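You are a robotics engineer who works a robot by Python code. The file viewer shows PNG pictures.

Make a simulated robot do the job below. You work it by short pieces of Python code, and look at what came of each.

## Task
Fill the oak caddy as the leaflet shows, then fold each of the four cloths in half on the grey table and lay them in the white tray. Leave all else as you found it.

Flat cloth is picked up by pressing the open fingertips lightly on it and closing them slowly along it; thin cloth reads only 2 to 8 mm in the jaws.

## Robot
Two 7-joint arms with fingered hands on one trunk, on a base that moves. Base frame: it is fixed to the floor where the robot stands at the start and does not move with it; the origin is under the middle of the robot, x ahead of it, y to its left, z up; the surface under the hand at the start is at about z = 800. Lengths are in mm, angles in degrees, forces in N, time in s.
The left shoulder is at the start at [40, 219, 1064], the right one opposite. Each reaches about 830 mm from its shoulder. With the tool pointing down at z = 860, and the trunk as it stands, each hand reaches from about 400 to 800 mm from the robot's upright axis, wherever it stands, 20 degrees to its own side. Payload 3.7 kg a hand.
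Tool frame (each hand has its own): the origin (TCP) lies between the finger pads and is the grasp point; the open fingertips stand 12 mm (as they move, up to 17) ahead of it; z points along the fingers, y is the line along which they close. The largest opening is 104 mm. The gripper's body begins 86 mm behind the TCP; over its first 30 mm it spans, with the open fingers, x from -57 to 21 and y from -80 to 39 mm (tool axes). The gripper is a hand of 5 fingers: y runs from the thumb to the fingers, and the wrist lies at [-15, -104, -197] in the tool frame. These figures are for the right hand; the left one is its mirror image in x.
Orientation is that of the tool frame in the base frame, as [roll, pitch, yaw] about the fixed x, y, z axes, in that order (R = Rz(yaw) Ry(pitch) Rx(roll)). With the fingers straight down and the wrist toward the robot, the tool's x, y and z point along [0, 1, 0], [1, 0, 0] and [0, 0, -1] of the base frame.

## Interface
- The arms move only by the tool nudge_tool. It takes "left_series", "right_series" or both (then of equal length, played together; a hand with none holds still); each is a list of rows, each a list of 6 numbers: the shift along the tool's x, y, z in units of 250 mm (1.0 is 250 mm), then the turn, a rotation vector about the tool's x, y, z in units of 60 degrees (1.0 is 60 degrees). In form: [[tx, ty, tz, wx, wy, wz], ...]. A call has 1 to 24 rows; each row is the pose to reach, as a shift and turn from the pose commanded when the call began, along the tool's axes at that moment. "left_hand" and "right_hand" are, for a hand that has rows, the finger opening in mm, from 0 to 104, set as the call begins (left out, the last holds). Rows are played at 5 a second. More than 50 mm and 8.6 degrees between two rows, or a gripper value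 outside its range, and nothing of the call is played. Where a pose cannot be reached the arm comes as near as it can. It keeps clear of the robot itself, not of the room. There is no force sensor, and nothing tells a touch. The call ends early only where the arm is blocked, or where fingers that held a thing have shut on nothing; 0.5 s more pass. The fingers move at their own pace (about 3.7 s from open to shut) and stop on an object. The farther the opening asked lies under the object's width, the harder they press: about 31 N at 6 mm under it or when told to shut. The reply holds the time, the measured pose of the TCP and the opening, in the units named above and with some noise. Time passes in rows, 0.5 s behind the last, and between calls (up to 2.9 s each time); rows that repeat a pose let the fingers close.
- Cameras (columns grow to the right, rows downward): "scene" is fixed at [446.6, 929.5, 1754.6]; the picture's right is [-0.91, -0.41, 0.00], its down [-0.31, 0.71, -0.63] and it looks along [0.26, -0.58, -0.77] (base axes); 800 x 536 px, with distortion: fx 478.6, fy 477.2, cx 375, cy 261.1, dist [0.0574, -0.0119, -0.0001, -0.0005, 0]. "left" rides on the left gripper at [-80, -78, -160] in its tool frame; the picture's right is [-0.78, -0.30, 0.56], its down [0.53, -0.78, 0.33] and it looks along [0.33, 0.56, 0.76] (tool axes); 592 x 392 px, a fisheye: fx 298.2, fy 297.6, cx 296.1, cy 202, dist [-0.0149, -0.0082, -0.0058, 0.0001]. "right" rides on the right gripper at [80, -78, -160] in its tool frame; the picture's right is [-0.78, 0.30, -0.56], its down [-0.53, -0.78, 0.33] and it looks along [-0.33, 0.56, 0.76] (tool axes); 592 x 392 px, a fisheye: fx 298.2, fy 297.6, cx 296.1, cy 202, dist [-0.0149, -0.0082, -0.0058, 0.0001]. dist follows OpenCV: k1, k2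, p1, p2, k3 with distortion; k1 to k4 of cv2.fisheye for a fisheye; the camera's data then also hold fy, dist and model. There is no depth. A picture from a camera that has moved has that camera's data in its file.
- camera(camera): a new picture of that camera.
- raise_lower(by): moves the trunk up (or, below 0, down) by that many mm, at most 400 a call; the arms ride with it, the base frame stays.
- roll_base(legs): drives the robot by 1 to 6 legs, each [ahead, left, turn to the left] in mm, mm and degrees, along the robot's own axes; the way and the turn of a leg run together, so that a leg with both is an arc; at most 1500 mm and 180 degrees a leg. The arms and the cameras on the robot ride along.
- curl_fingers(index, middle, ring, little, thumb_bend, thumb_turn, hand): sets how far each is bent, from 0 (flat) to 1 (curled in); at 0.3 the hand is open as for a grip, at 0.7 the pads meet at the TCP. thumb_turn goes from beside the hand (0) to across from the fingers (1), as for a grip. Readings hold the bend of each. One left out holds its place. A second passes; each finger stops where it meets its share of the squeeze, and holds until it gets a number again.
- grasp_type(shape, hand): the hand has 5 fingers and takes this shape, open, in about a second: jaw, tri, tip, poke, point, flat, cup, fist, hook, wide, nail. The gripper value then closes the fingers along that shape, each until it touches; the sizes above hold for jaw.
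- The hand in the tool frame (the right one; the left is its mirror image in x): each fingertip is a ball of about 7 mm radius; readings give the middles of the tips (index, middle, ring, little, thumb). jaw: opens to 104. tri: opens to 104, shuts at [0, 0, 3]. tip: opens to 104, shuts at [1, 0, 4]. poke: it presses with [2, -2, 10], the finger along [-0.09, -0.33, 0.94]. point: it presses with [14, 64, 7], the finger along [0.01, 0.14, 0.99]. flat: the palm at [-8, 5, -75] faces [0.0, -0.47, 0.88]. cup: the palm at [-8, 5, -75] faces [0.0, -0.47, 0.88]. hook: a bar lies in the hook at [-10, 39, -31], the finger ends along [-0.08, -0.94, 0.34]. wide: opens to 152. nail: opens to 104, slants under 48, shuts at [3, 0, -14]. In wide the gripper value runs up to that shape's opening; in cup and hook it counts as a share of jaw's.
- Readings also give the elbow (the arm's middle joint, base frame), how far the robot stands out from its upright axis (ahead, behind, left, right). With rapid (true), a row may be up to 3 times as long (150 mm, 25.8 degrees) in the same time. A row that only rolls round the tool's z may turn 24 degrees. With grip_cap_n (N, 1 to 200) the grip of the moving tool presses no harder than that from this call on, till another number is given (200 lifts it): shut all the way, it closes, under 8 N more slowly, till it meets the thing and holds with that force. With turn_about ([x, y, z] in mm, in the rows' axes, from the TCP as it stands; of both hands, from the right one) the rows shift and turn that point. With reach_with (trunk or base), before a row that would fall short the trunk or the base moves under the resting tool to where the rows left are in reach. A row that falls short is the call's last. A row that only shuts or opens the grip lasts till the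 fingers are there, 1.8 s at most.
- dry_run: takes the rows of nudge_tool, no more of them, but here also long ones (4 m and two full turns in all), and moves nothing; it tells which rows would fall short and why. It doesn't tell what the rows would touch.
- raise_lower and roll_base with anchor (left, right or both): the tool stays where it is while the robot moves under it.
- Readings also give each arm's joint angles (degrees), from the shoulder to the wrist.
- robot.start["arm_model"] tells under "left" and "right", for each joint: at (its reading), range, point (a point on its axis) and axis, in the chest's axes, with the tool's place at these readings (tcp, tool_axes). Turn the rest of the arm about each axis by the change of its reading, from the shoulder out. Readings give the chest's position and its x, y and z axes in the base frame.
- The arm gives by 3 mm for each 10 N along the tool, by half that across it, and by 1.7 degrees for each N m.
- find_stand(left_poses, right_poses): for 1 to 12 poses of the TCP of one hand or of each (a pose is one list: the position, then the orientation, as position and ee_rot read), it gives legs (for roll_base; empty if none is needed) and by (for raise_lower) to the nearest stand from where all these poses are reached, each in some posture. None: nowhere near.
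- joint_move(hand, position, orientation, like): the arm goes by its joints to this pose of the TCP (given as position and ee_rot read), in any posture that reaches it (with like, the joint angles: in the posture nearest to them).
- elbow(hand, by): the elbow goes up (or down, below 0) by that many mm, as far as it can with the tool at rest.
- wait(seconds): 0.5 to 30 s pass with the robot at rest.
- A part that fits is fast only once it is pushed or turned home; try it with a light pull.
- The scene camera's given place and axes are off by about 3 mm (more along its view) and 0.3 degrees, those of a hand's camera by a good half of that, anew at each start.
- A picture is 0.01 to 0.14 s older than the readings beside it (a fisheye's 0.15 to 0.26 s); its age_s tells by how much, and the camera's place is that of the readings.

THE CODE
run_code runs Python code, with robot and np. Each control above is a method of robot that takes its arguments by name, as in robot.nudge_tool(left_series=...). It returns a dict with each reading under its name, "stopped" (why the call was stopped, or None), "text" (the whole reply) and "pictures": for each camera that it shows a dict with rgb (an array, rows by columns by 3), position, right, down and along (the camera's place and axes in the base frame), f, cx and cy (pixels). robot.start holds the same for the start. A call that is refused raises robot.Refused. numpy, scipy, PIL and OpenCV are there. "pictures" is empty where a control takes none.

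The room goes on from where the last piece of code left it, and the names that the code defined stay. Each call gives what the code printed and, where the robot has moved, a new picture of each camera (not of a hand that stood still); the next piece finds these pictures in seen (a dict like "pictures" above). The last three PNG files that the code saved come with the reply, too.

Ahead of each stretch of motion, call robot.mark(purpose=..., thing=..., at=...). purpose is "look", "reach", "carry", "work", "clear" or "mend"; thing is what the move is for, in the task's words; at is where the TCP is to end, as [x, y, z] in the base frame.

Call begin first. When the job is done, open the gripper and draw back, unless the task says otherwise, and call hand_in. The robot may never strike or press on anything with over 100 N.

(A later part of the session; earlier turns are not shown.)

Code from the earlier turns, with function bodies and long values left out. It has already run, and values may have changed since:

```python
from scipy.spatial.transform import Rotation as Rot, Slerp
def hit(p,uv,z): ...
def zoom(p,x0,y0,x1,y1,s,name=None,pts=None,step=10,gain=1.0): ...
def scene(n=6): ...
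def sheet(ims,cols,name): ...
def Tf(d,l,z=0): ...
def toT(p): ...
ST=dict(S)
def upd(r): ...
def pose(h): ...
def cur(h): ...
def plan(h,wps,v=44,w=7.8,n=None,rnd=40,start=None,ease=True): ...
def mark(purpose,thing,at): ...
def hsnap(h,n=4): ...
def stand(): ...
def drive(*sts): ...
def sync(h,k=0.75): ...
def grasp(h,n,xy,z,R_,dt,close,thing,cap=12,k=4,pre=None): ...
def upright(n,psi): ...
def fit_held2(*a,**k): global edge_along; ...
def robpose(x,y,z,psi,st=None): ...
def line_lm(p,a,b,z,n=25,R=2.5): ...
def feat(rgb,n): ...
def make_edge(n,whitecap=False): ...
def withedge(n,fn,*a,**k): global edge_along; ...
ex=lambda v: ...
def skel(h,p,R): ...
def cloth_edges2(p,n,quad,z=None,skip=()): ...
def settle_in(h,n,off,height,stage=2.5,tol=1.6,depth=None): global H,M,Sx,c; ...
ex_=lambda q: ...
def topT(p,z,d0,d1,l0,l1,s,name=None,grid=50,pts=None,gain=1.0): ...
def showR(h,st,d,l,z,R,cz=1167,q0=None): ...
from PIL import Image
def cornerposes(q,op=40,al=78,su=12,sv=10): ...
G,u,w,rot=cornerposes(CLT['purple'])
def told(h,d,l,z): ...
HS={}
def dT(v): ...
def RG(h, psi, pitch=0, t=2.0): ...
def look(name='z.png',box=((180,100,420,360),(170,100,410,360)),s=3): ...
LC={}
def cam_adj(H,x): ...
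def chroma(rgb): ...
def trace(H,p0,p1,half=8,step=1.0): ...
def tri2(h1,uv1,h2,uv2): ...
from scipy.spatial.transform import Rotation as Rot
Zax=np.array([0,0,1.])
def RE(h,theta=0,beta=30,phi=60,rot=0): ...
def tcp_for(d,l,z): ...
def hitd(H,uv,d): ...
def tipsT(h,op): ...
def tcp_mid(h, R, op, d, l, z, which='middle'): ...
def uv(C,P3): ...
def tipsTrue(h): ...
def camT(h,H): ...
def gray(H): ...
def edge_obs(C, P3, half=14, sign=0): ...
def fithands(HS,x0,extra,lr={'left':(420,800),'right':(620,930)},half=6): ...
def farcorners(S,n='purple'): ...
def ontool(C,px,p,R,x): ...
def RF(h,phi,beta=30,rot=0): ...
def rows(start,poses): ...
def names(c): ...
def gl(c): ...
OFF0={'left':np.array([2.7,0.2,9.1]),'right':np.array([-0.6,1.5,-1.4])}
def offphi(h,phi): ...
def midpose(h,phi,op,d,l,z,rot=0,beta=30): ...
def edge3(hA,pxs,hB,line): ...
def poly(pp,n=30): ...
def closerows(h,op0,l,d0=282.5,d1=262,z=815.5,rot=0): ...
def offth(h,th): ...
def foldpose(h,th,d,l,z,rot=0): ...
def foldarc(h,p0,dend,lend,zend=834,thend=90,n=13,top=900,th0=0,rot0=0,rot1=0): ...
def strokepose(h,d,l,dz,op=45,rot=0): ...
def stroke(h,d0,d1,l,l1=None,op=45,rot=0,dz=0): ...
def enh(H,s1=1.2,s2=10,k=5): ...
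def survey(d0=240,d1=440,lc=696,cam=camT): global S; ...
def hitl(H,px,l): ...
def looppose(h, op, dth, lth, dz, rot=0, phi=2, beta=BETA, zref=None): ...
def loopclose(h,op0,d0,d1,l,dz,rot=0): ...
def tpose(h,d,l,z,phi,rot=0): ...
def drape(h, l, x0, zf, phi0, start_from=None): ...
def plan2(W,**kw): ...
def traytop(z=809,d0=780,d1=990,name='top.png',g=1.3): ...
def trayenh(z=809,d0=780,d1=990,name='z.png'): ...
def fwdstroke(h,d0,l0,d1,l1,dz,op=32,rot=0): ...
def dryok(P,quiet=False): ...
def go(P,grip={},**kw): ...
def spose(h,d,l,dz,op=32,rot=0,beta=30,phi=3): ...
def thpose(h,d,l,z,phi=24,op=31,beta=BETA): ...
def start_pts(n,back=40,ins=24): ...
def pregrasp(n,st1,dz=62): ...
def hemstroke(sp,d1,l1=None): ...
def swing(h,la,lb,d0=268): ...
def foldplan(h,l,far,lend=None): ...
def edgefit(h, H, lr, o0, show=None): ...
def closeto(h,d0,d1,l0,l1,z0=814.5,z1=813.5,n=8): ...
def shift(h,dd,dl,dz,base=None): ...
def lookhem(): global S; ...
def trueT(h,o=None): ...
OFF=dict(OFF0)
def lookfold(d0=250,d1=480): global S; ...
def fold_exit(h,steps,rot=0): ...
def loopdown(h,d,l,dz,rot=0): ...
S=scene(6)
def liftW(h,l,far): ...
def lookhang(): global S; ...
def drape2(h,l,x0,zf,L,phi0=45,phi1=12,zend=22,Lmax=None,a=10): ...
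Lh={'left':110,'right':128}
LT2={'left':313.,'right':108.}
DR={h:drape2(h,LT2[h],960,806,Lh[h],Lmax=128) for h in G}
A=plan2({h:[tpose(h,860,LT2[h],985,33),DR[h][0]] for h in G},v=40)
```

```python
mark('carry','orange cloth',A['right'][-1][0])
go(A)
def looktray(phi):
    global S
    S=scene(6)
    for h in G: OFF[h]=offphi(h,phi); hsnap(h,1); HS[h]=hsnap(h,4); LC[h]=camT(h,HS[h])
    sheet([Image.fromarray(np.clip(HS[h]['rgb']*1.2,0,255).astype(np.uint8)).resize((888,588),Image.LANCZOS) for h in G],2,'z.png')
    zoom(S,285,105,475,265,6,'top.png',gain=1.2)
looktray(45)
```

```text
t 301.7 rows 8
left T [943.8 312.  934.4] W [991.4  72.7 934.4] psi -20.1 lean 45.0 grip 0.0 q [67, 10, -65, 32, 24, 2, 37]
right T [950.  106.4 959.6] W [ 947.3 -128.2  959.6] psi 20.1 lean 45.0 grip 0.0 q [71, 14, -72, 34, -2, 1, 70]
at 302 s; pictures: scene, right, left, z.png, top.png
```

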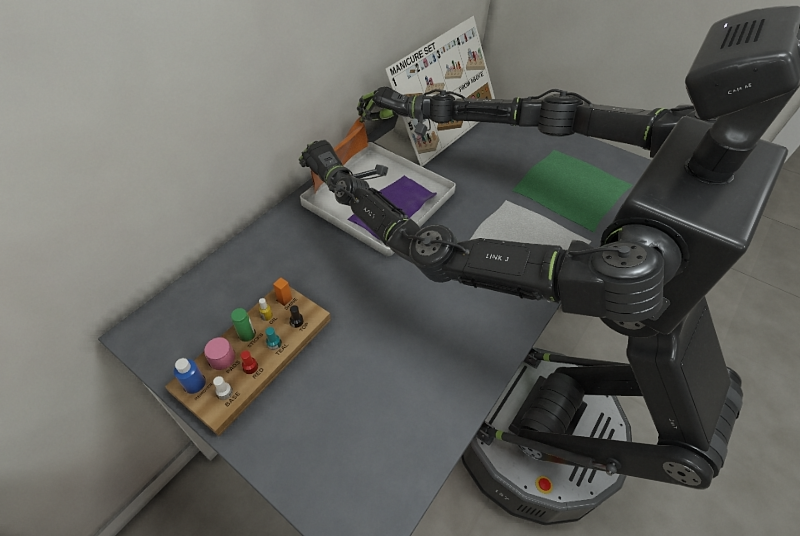

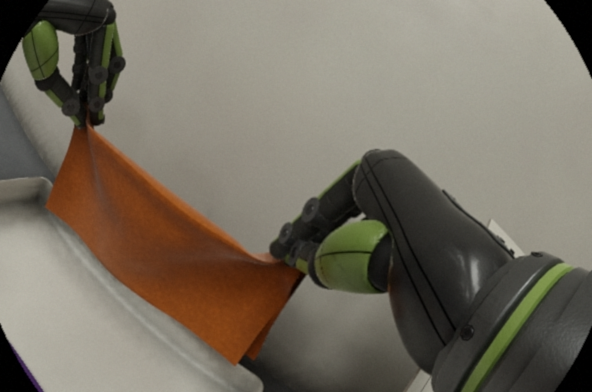

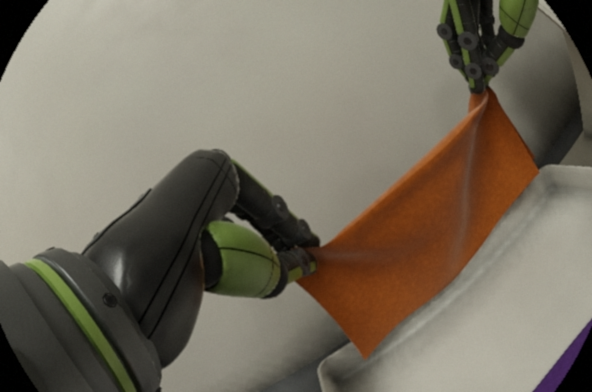

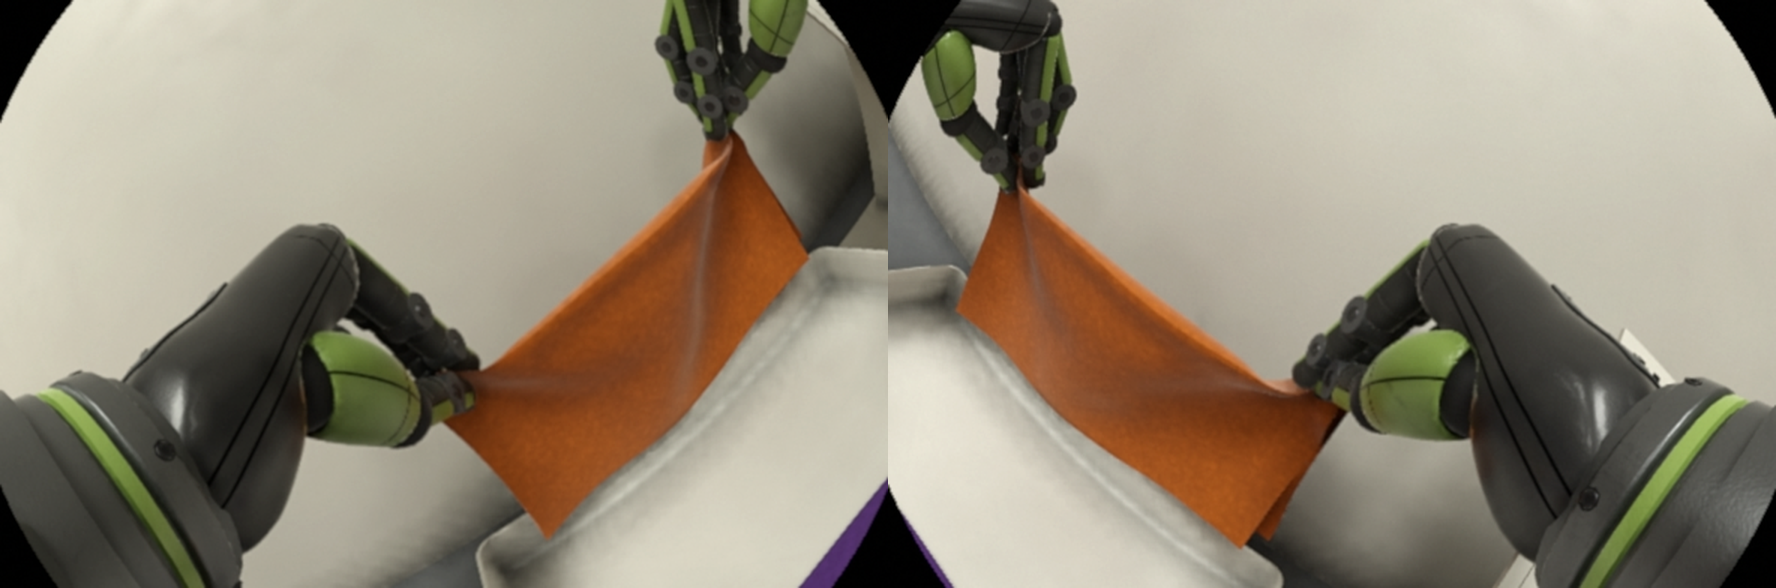

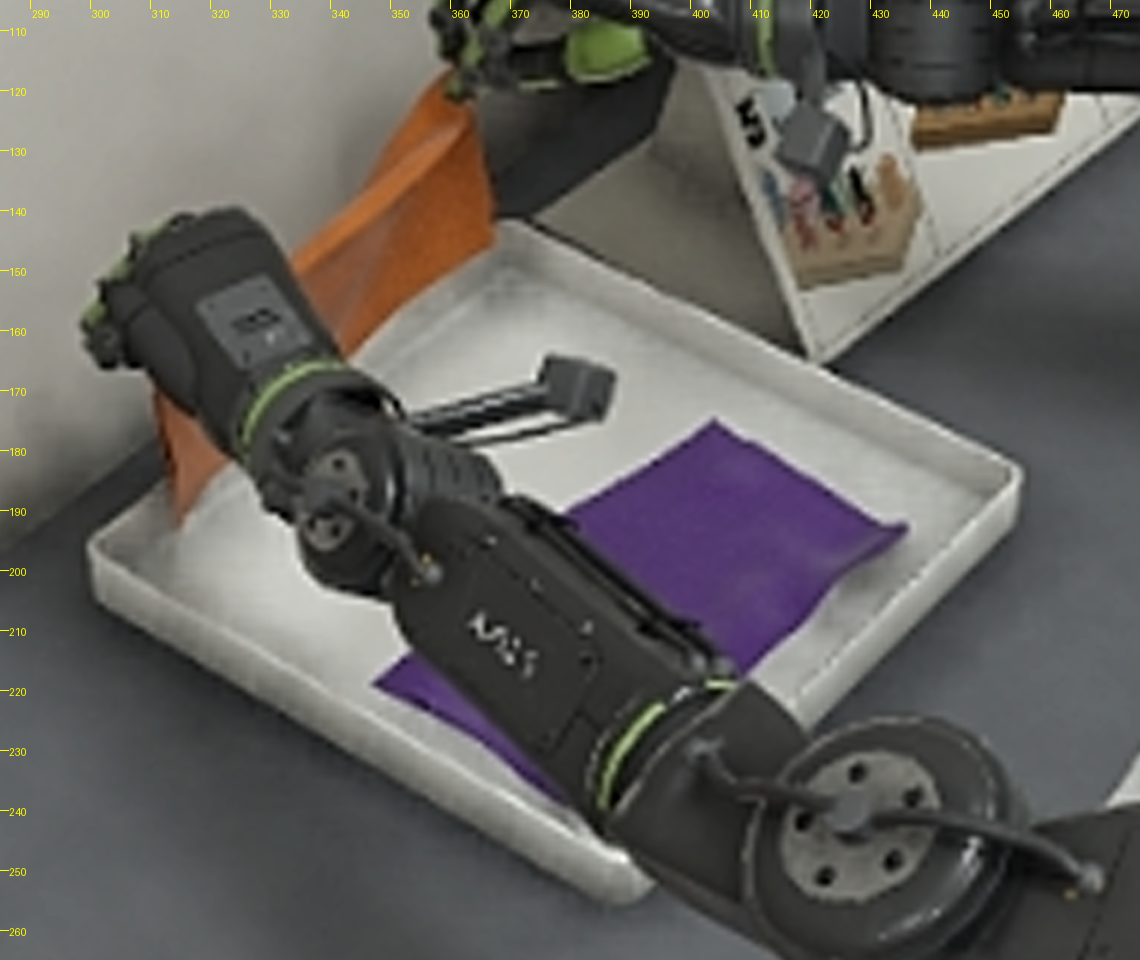

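```python
print('BL',tri2('left',(366,359),'right',(47,207)),'BR',tri2('left',(539,171),'right',(235,365)))
def tri3(views):
    o=[];d=[]
    for c,uv in views:
        a=hit(c,uv,800);b=hit(c,uv,700); o.append(a); d.append((b-a)/np.linalg.norm(b-a))
    A_=sum(np.eye(3)-np.outer(x,x) for x in d); b_=sum((np.eye(3)-np.outer(x,x))@y for x,y in zip(d,o)); p=np.linalg.solve(A_,b_)
    return np.round(toT(p),1),[round(float(np.linalg.norm(np.cross(p-y,x))),1) for x,y in zip(d,o)]
print(tri3([(LC['left'],(366,359)),(LC['right'],(47,207)),(S,(314.7,193))]),tri3([(LC['left'],(539,171)),(LC['right'],(235,365)),(S,(367.5,145.5))]))
print('top right corner on l=80:',hitl(LC['right'],(254,360),80))
```

```text
BL (array([967.6, 328.6, 824.9]), np.float64(0.9)) BR (array([965.4,  81.9, 846.1]), np.float64(0.4))
(array([961.5, 325.8, 828.5]), [3.0, 2.0, 3.0]) (array([962.9,  83. , 846.5]), [1.7, 1.2, 2.5])
top right corner on l=80: [939.1  80.  883.1]
at 302 s; pictures: none, as the robot has not moved
```

```python
Lh={'left':116,'right':117}; LT2={'left':315.,'right':110.}
DR={h:drape2(h,LT2[h],955,806,Lh[h],Lmax=117,zend=23) for h in G}
P={h:[tpose(h,946,LT2[h],806+Lh[h]+(17 if h=='left' else 20),45)]+DR[h][1:] for h in G}
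for h in G: print([np.round(toT(p)+OFF0[h]).astype(int).tolist() for p,R in P[h]])
mark('carry','orange cloth',P['right'][-1][0])
go(P)
looktray(12)
traytop(809,760,990,'t2.png')
```

```text
[[942, 315, 937], [939, 315, 929], [933, 315, 915], [925, 315, 901], [905, 315, 884], [884, 315, 864], [868, 315, 845], [856, 315, 828], [858, 315, 828]]
[[946, 110, 940], [943, 110, 929], [936, 110, 916], [928, 110, 902], [907, 110, 885], [886, 110, 865], [870, 110, 846], [856, 110, 829], [858, 110, 828]]
t 305.7 rows 9
left T [855.9 314.7 821.4] W [906.8  96.7 821.4] psi -19.9 lean 12.3 grip 0.0 q [74, 15, -96, 44, 66, -24, 25]
right T [857.5 109.2 830.4] W [ 858.3 -103.   830.4] psi 19.9 lean 12.0 grip 0.0 q [68, 17, -78, 46, 59, -31, 16]
at 306 s; pictures: scene, right, left, z.png, top.png, t2.png
```

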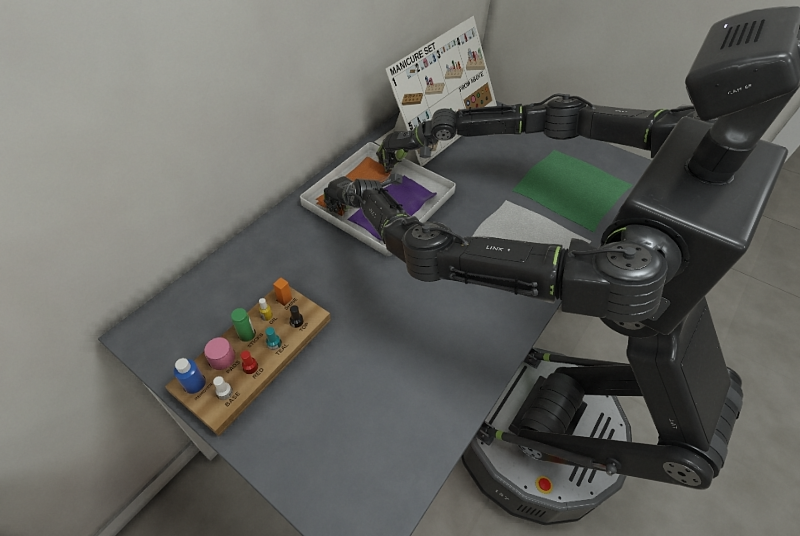

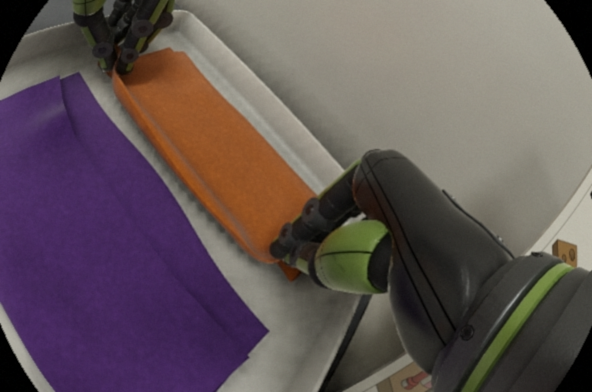

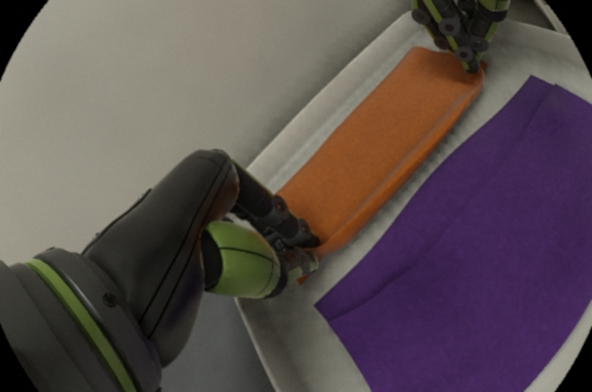

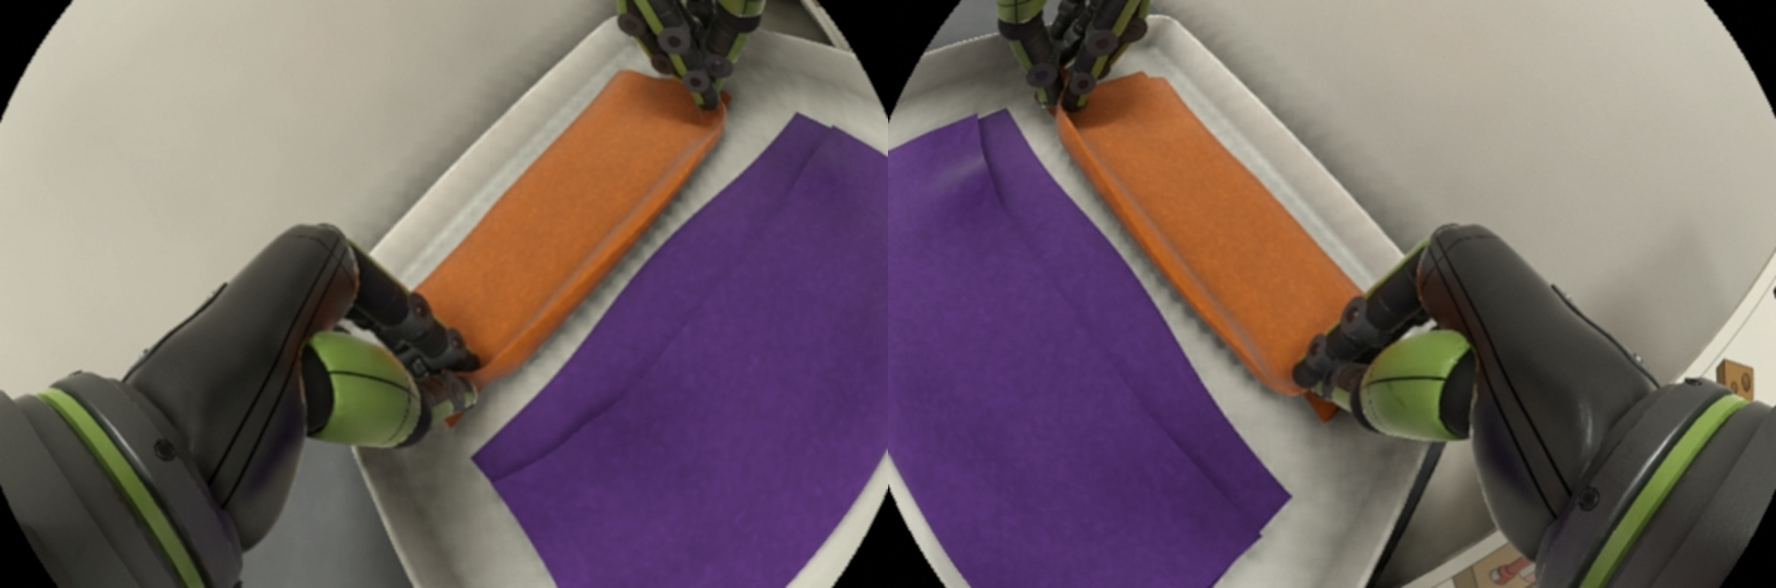

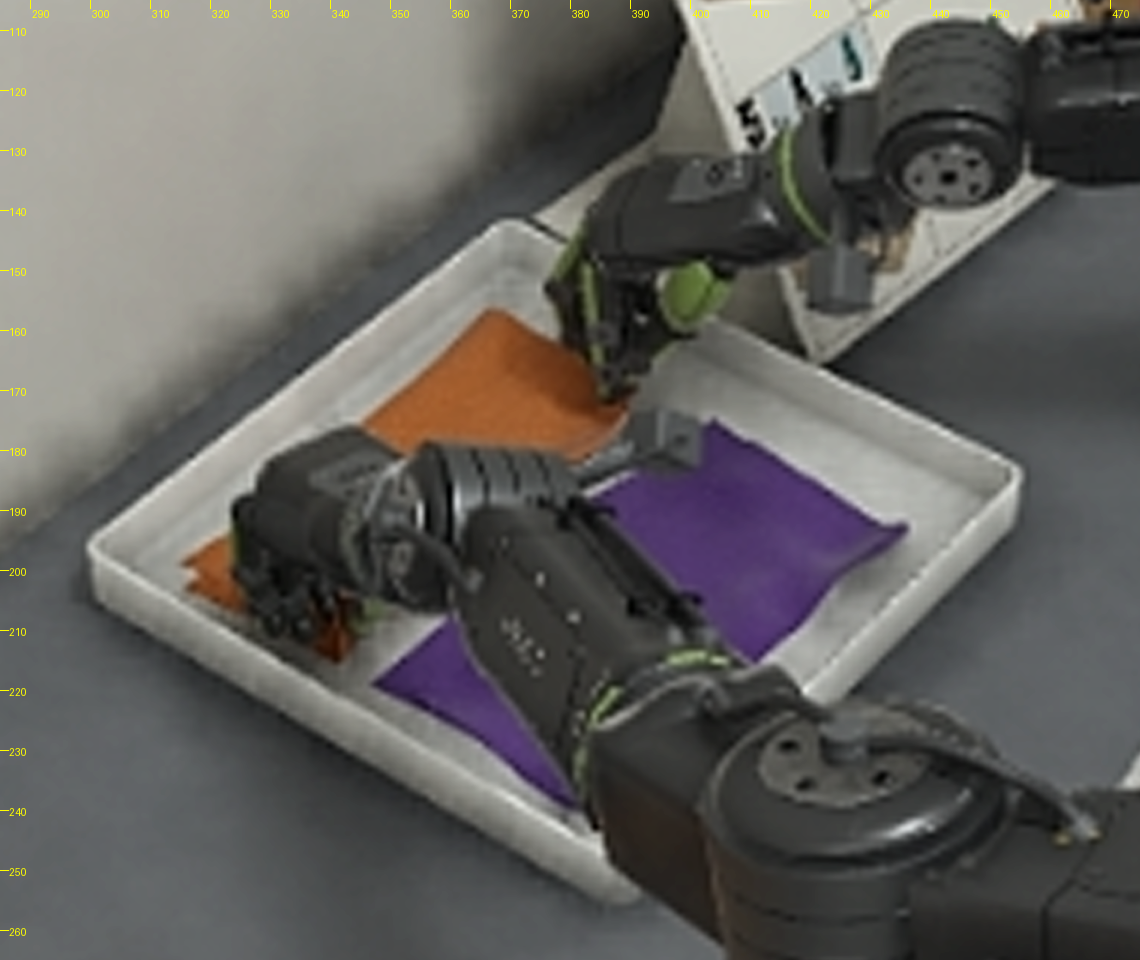

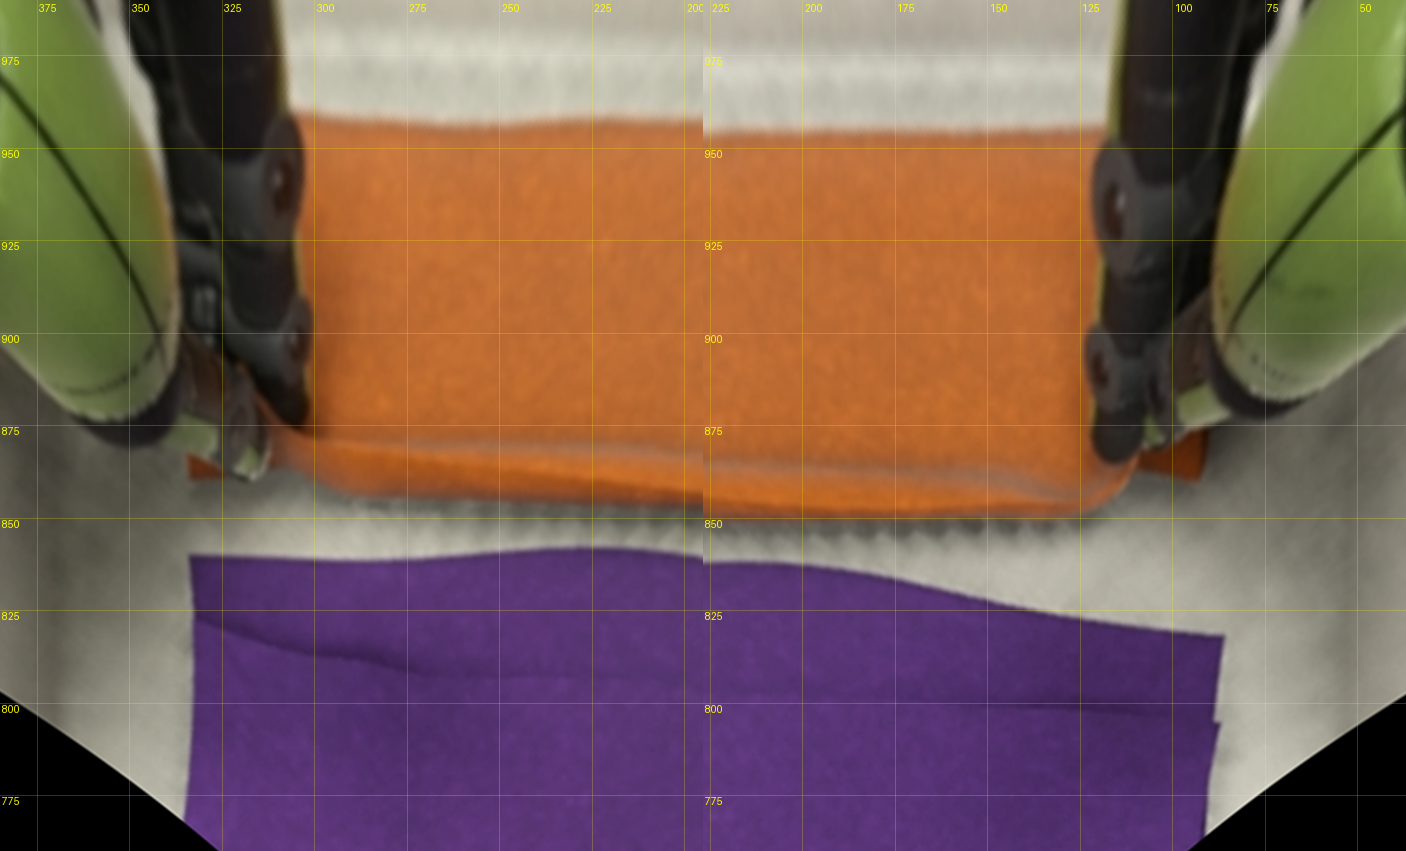

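```python
def release(h,steps):
    p,R=cur(h); y=R[:,1].copy(); y[2]=0; y/=np.linalg.norm(y)
    return [(p-y*a+Zax*z,R) for a,z in steps]
REL=((2,0),(5.5,0),(9,0),(13,0.5),(17,1.5),(21,6),(26,17),(30,32),(32,42))
P={h:release(h,REL) for h in G}
mark('clear','orange cloth',P['right'][-1][0])
go(P,{'left':30,'right':30})
looktray(12)
traytop(809,740,990,'t2.png')
```

```text
t 308.7 rows 9
left T [824.4 326.  863.8] W [879.  115.3 863.8] psi -19.9 lean 12.2 grip 31.5 q [79, 25, -97, 64, 55, -31, 40]
right T [828.1  98.9 871.6] W [ 827.2 -105.8  871.6] psi 19.9 lean 12.1 grip 30.0 q [70, 27, -78, 64, 52, -39, 28]
at 309 s; pictures: scene, right, left, z.png, top.png, t2.png
```

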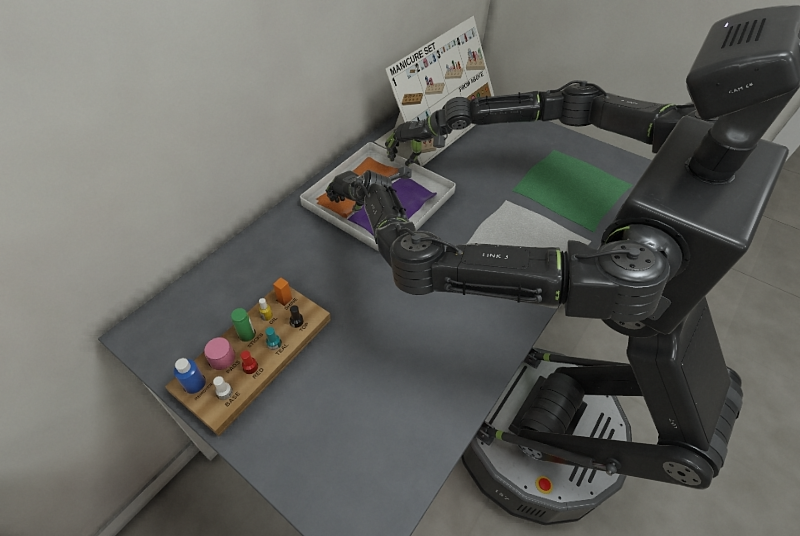

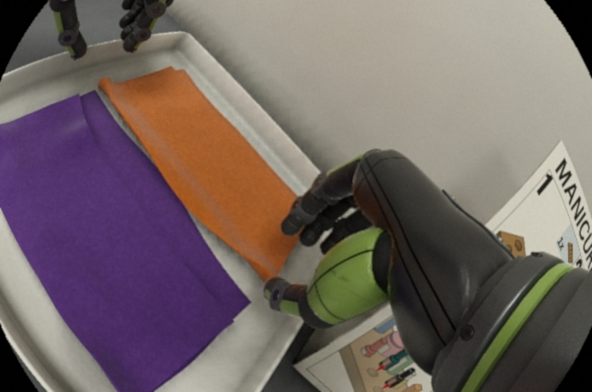

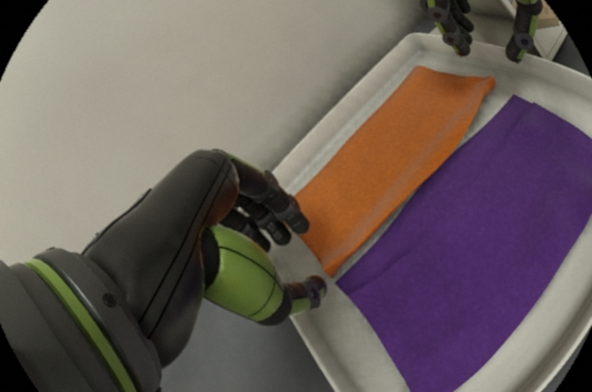

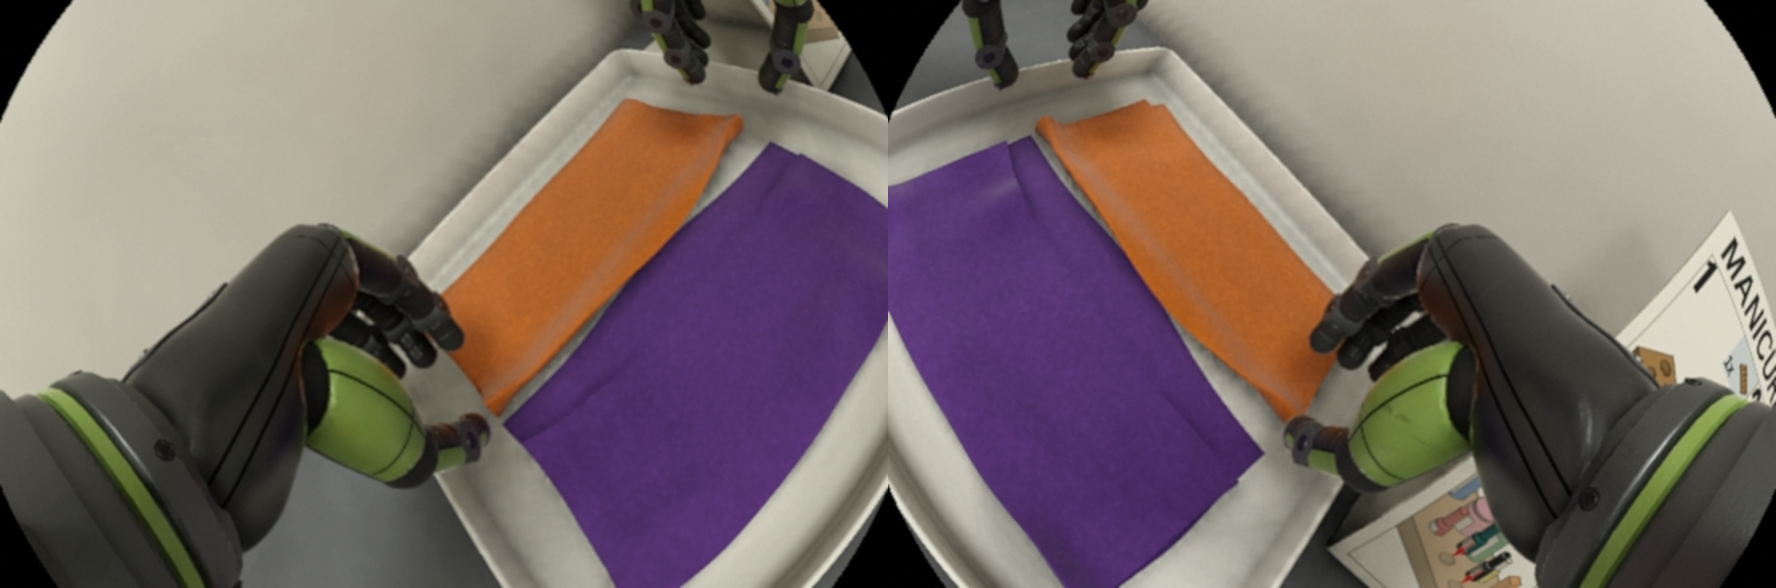

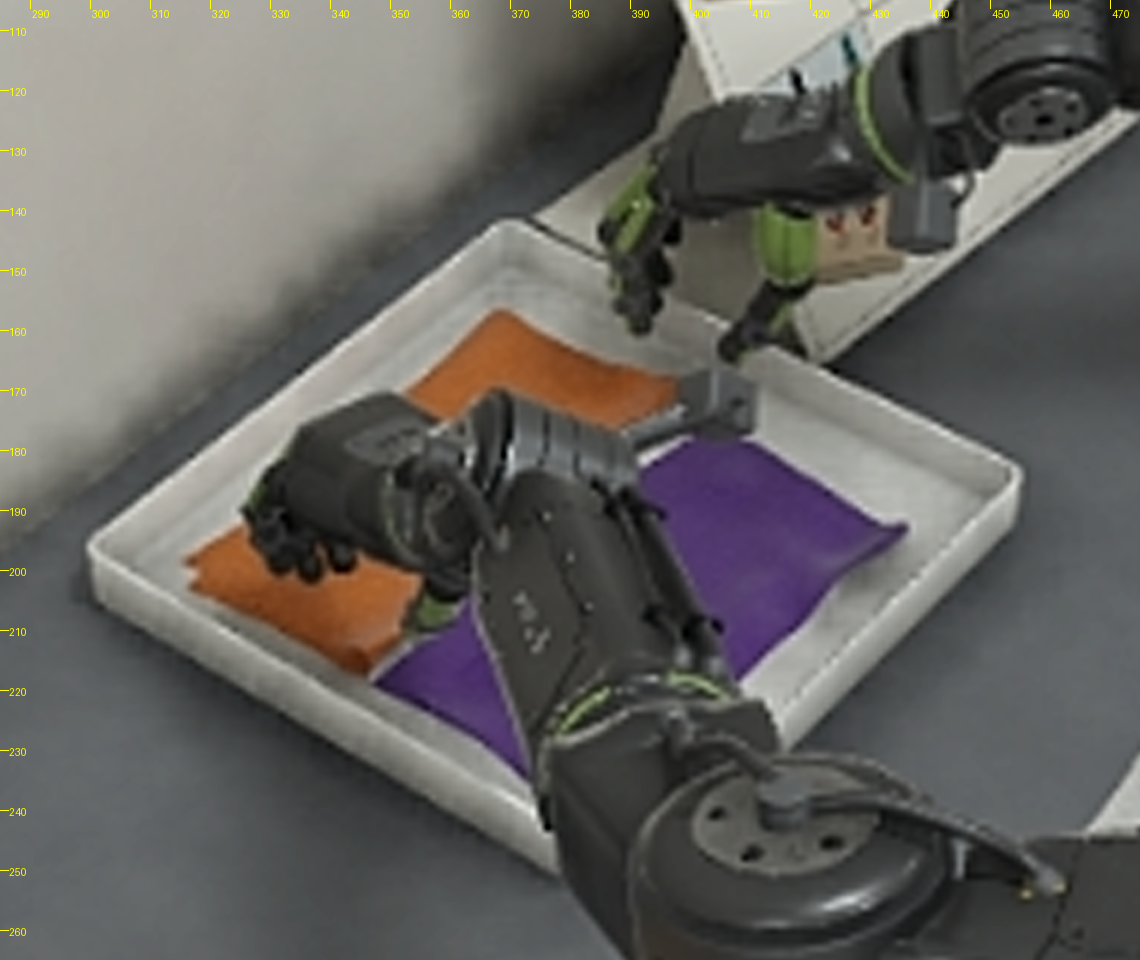

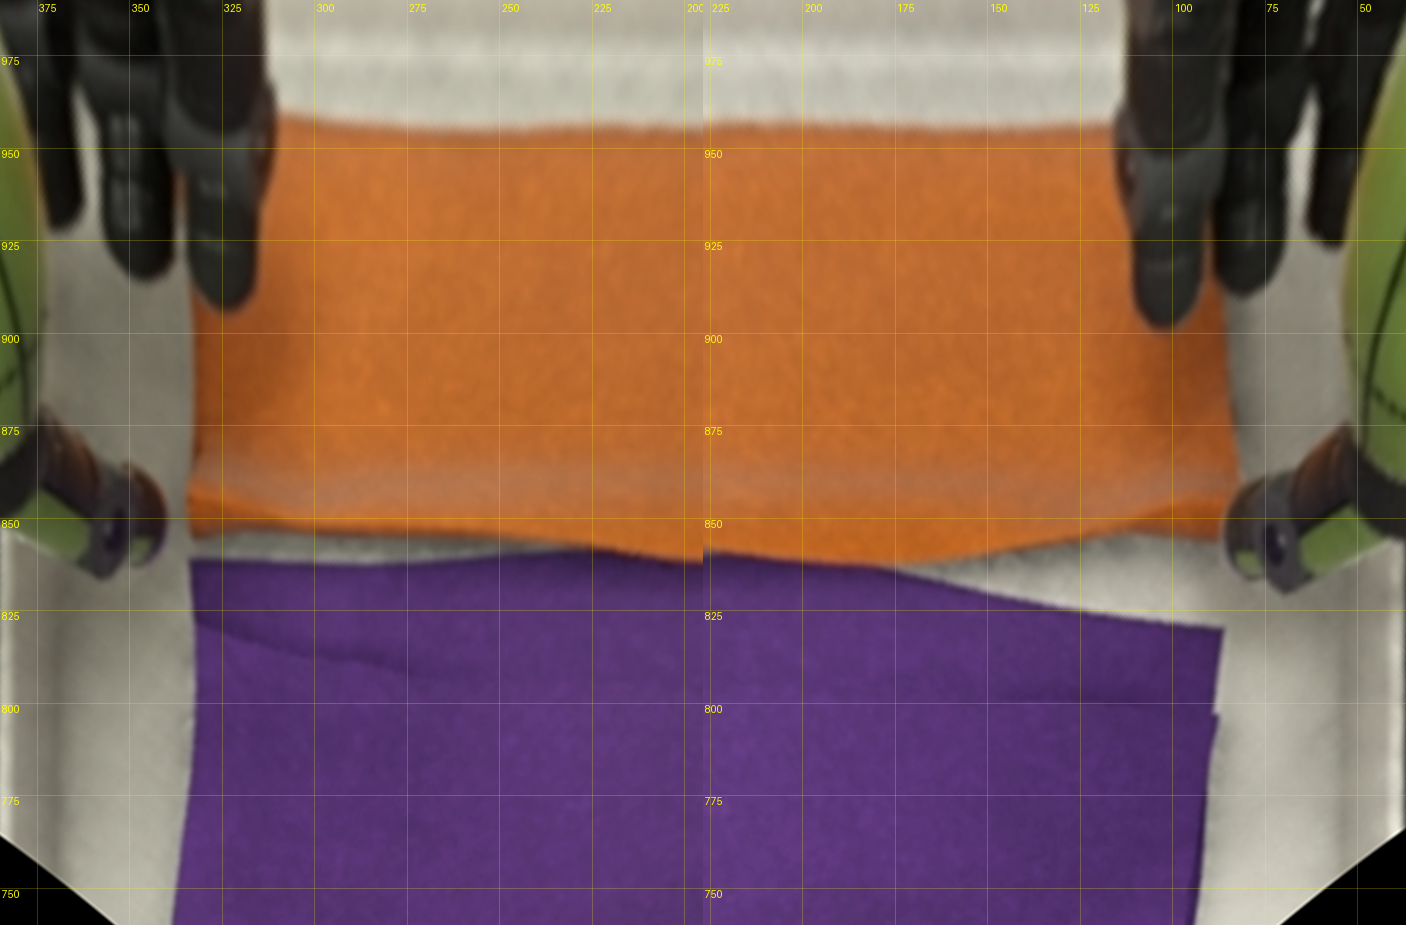

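```python
for h in G: sync(h)
def pregrasp(n,st1,back=56,dz=62):
    sp=start_pts(n,back); s0=stand(); W={}
    for h in G:
        p,R=strokepose(h,sp[h][0]+s0[0]-st1[0],sp[h][1]+s0[1]-st1[1],dz)
        c,Rc=cur(h); cT=toT(c)
        W[h]=[(Tf(cT[0]-50,cT[1],p[2]+12),Slerp([0,1],Rot.from_matrix([Rc,R]))(0.25).as_matrix()),(p,R)]
    return W
st1=(-180,120,0)
W=pregrasp('white',st1)
P=plan2(W,rnd=25)
for h in G: print([np.round(toT(p)).astype(int).tolist() for p,R in P[h]])
mark('clear','orange cloth',W['right'][-1][0])
go(P,{'left':45,'right':45})
sp=start_pts('white',56)
mark('reach','white cloth',strokepose('right',*sp['right'],62)[0])
drive(st1)
OFF=dict(OFF0)
def survey2(d0,d1):
    global S
    lc=int(round(stand()[1]))
    for h in G: hsnap(h,1); HS[h]=hsnap(h,6); LC[h]=camT(h,HS[h])
    S=scene(6)
    sheet([topT(LC['left'],805,d0,d1,lc-16,lc+164,3.6,None,grid=25,gain=1.3),topT(LC['right'],805,d0,d1,lc-164,lc+16,3.6,None,grid=25,gain=1.3)],2,'z.png')
    topT(S,805,200,580,lc-185,lc+185,3,'top.png',grid=25,gain=1.2)
survey2(230,420)
```

```text
[[808, 326, 869], [772, 326, 878], [734, 325, 878], [697, 324, 875], [660, 322, 872], [628, 321, 869], [616, 321, 869]]
[[811, 99, 877], [775, 99, 885], [737, 101, 884], [700, 104, 881], [662, 106, 879], [630, 109, 876], [619, 109, 875]]
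t 311.1 rows 7
left T [617.1 320.3 868.6] W [676.5 160.3 868.6] psi -30.2 lean 0.1 grip 44.4 q [82, 44, -101, 111, 49, -50, 52]
right T [618.7 108.9 876.5] W [626.6 -45.1 876.5] psi 30.0 lean 0.3 grip 43.5 q [68, 46, -82, 112, 49, -59, 42]
t 313.9 stopped None stand [-180.3  125.     0. ] chest [-143.4, 161.3, 1173.3]
left T [303.2 223.1 869.2] W [348.4 142.5 869.2] psi -30.1 lean 0.2 grip 44.4 q [82, 44, -101, 111, 49, -50, 52]
right T [304.5  11.  876.2] W [298.  -63.5 876.2] psi 30.0 lean 0.0 grip 43.5 q [68, 46, -82, 112, 49, -59, 42]
at 314 s; pictures: scene, right, left, z.png, top.png
```

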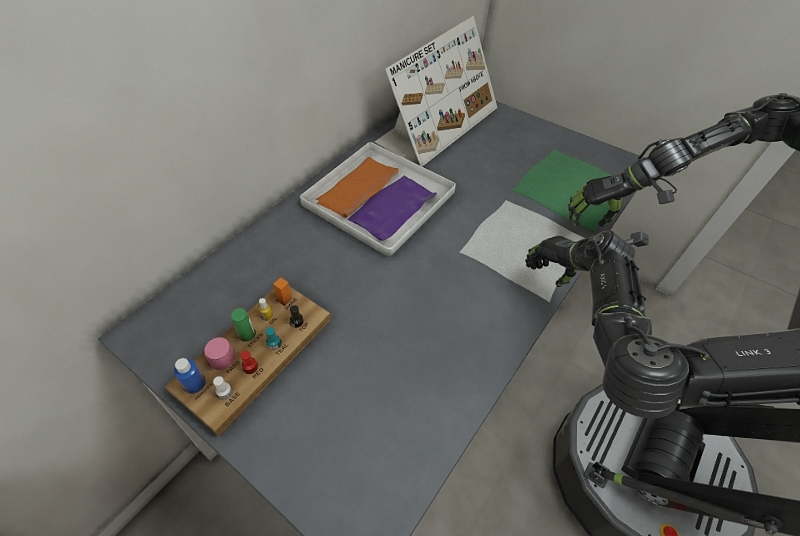

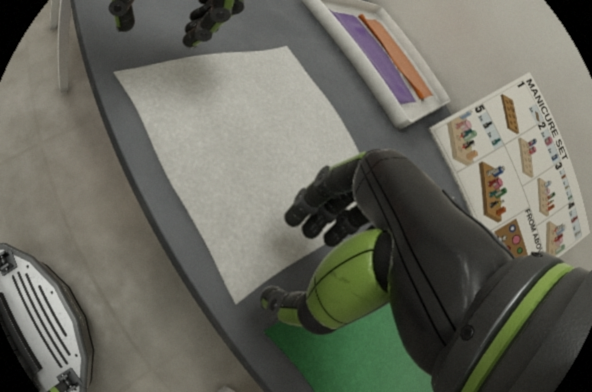

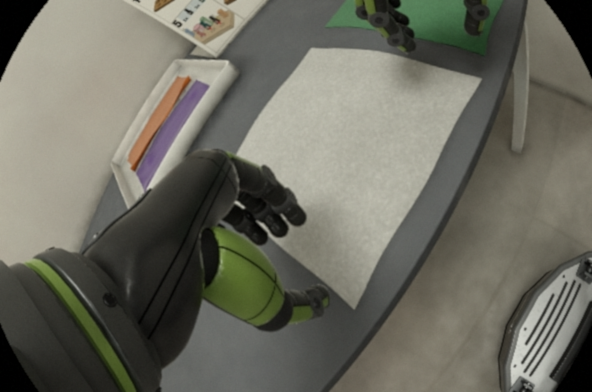

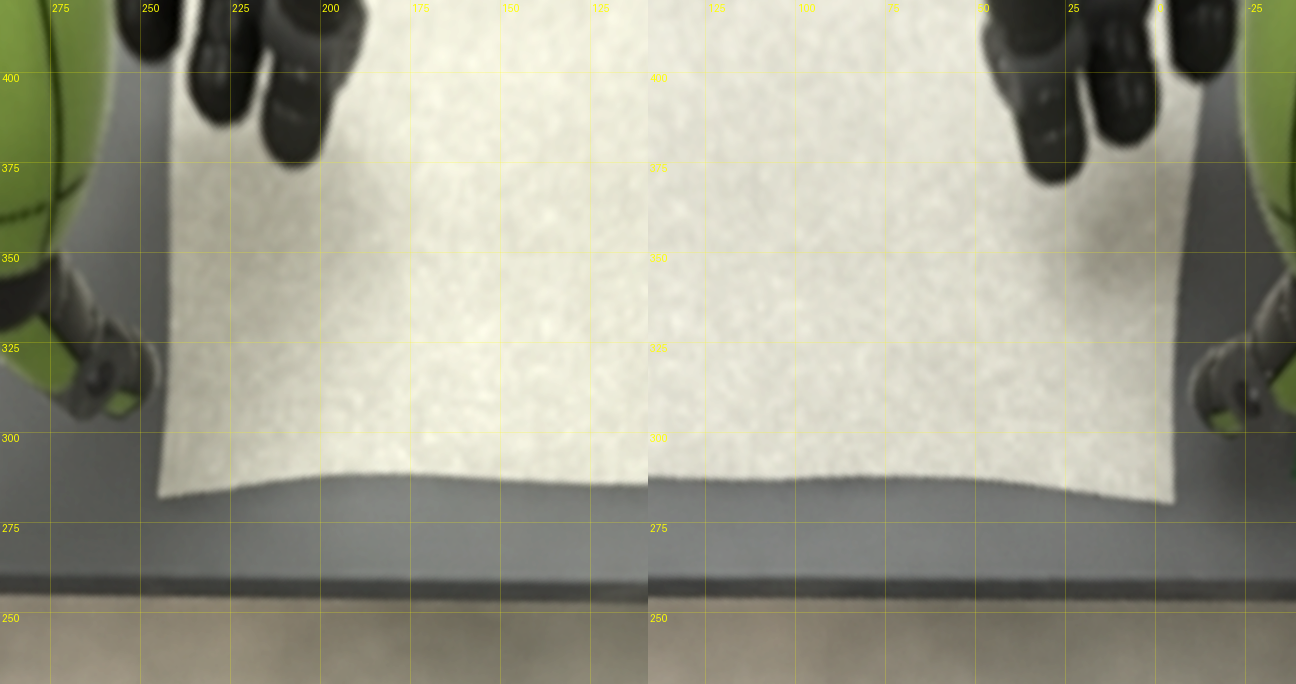

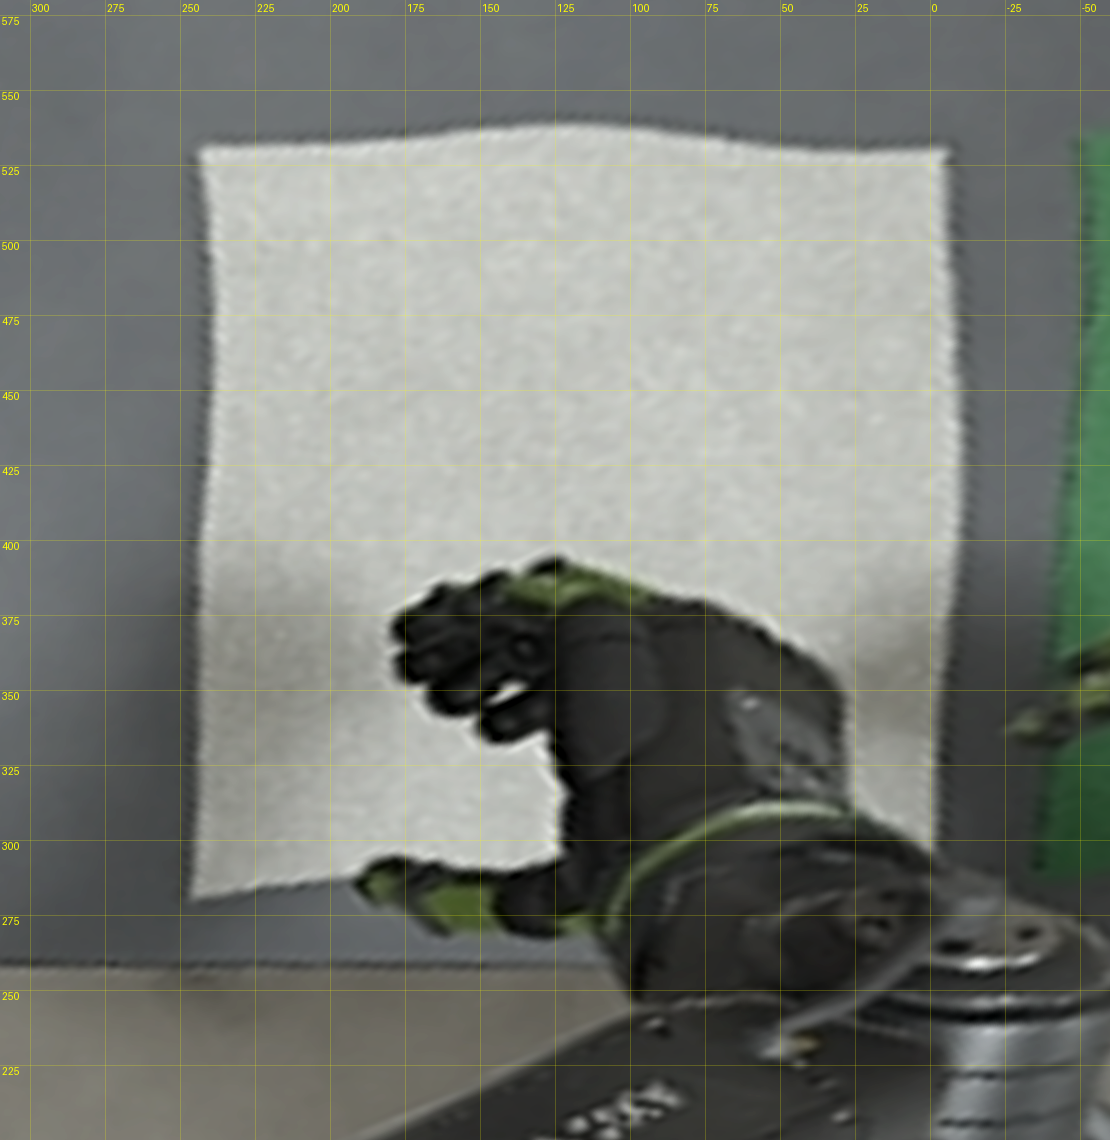

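```python
sp={'left':np.array([338,218.5]),'right':np.array([337.,18.])}
P={h:plan(h,[strokepose(h,*sp[h],10),strokepose(h,*sp[h],-0.7)],v=22,n=5,rnd=4) for h in G}
for h in G: print([np.round(toT(p),1).tolist() for p,R in P[h]])
mark('reach','white cloth',P['right'][-1][0])
go(P)
print({h:np.round(toT(pose(h)[0])-toT(cur(h)[0]),1) for h in G},{h:ST[h+'_fingertips'] for h in G})
```

```text
[[303.4, 223.2, 861.0], [303.7, 223.3, 843.5], [304.1, 223.4, 826.0], [304.3, 223.5, 811.1], [304.3, 223.5, 805.9]]
[[304.8, 11.1, 868.0], [305.5, 11.1, 850.5], [306.2, 11.2, 832.9], [306.6, 11.3, 817.9], [306.6, 11.3, 812.7]]
  ! right off by [0.4 1.1 2.5] 0.3 deg
t 315.2 rows 5
left T [304.2 223.2 807.3] W [349.4 142.4 807.3] psi -30.3 lean 0.2 grip 44.7 q [74, 42, -101, 106, 41, -46, 54]
right T [306.7  12.5 815.2] W [300.5 -62.6 815.2] psi 30.1 lean 0.3 grip 44.1 q [61, 44, -83, 106, 42, -53, 42]
{'left': array([-0.1, -0.3,  1.4]), 'right': array([0.1, 1.2, 2.5])} {'left': [[-6.2, 28.9, 4.0], [10.6, 29.7, 3.9], [27.3, 30.3, 0.1], [42.9, 32.7, -12.5], [0.0, -30.0, 2.8]], 'right': [[6.3, 30.0, 4.3], [-11.2, 28.3, 3.9], [-28.6, 29.9, 0.1], [-42.9, 32.3, -12.0], [-0.8, -30.0, 3.2]]}
at 315 s; pictures: scene, right, left
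```

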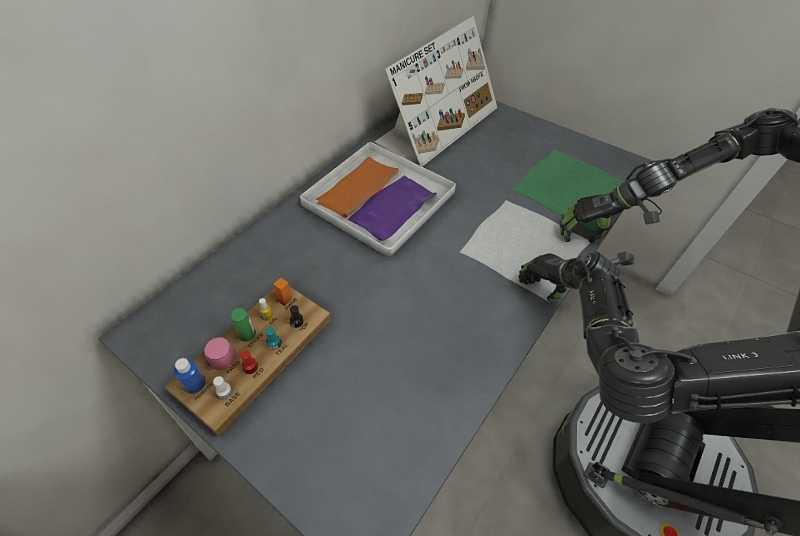

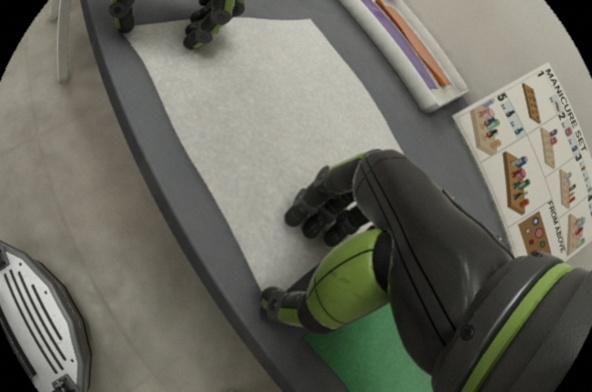

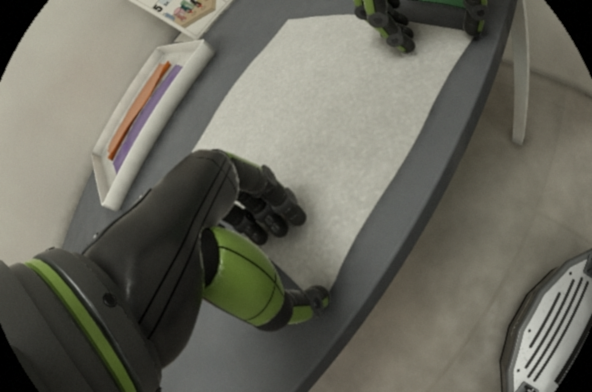

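```python
DZ={'left':-0.5,'right':0.3}
fs=(0.13,0.36,0.63,0.87,1.0,1.0)
P={h:[strokepose(h,sp[h][0]-55*f,sp[h][1],DZ[h]) for f in fs[:-1]] for h in G}
mark('work','white cloth',P['right'][-1][0])
go(P)
survey2(200,400)
```

```text
t 316.7 rows 5
left T [250.8 223.3 807.3] W [297.6 155.5 807.3] psi -30.2 lean 0.6 grip 45.9 q [71, 46, -102, 117, 31, -51, 62]
right T [253.   11.9 815.3] W [248.3 -50.1 815.3] psi 30.0 lean 0.4 grip 44.7 q [58, 48, -84, 118, 34, -57, 50]
at 317 s; pictures: scene, right, left, z.png, top.png
```

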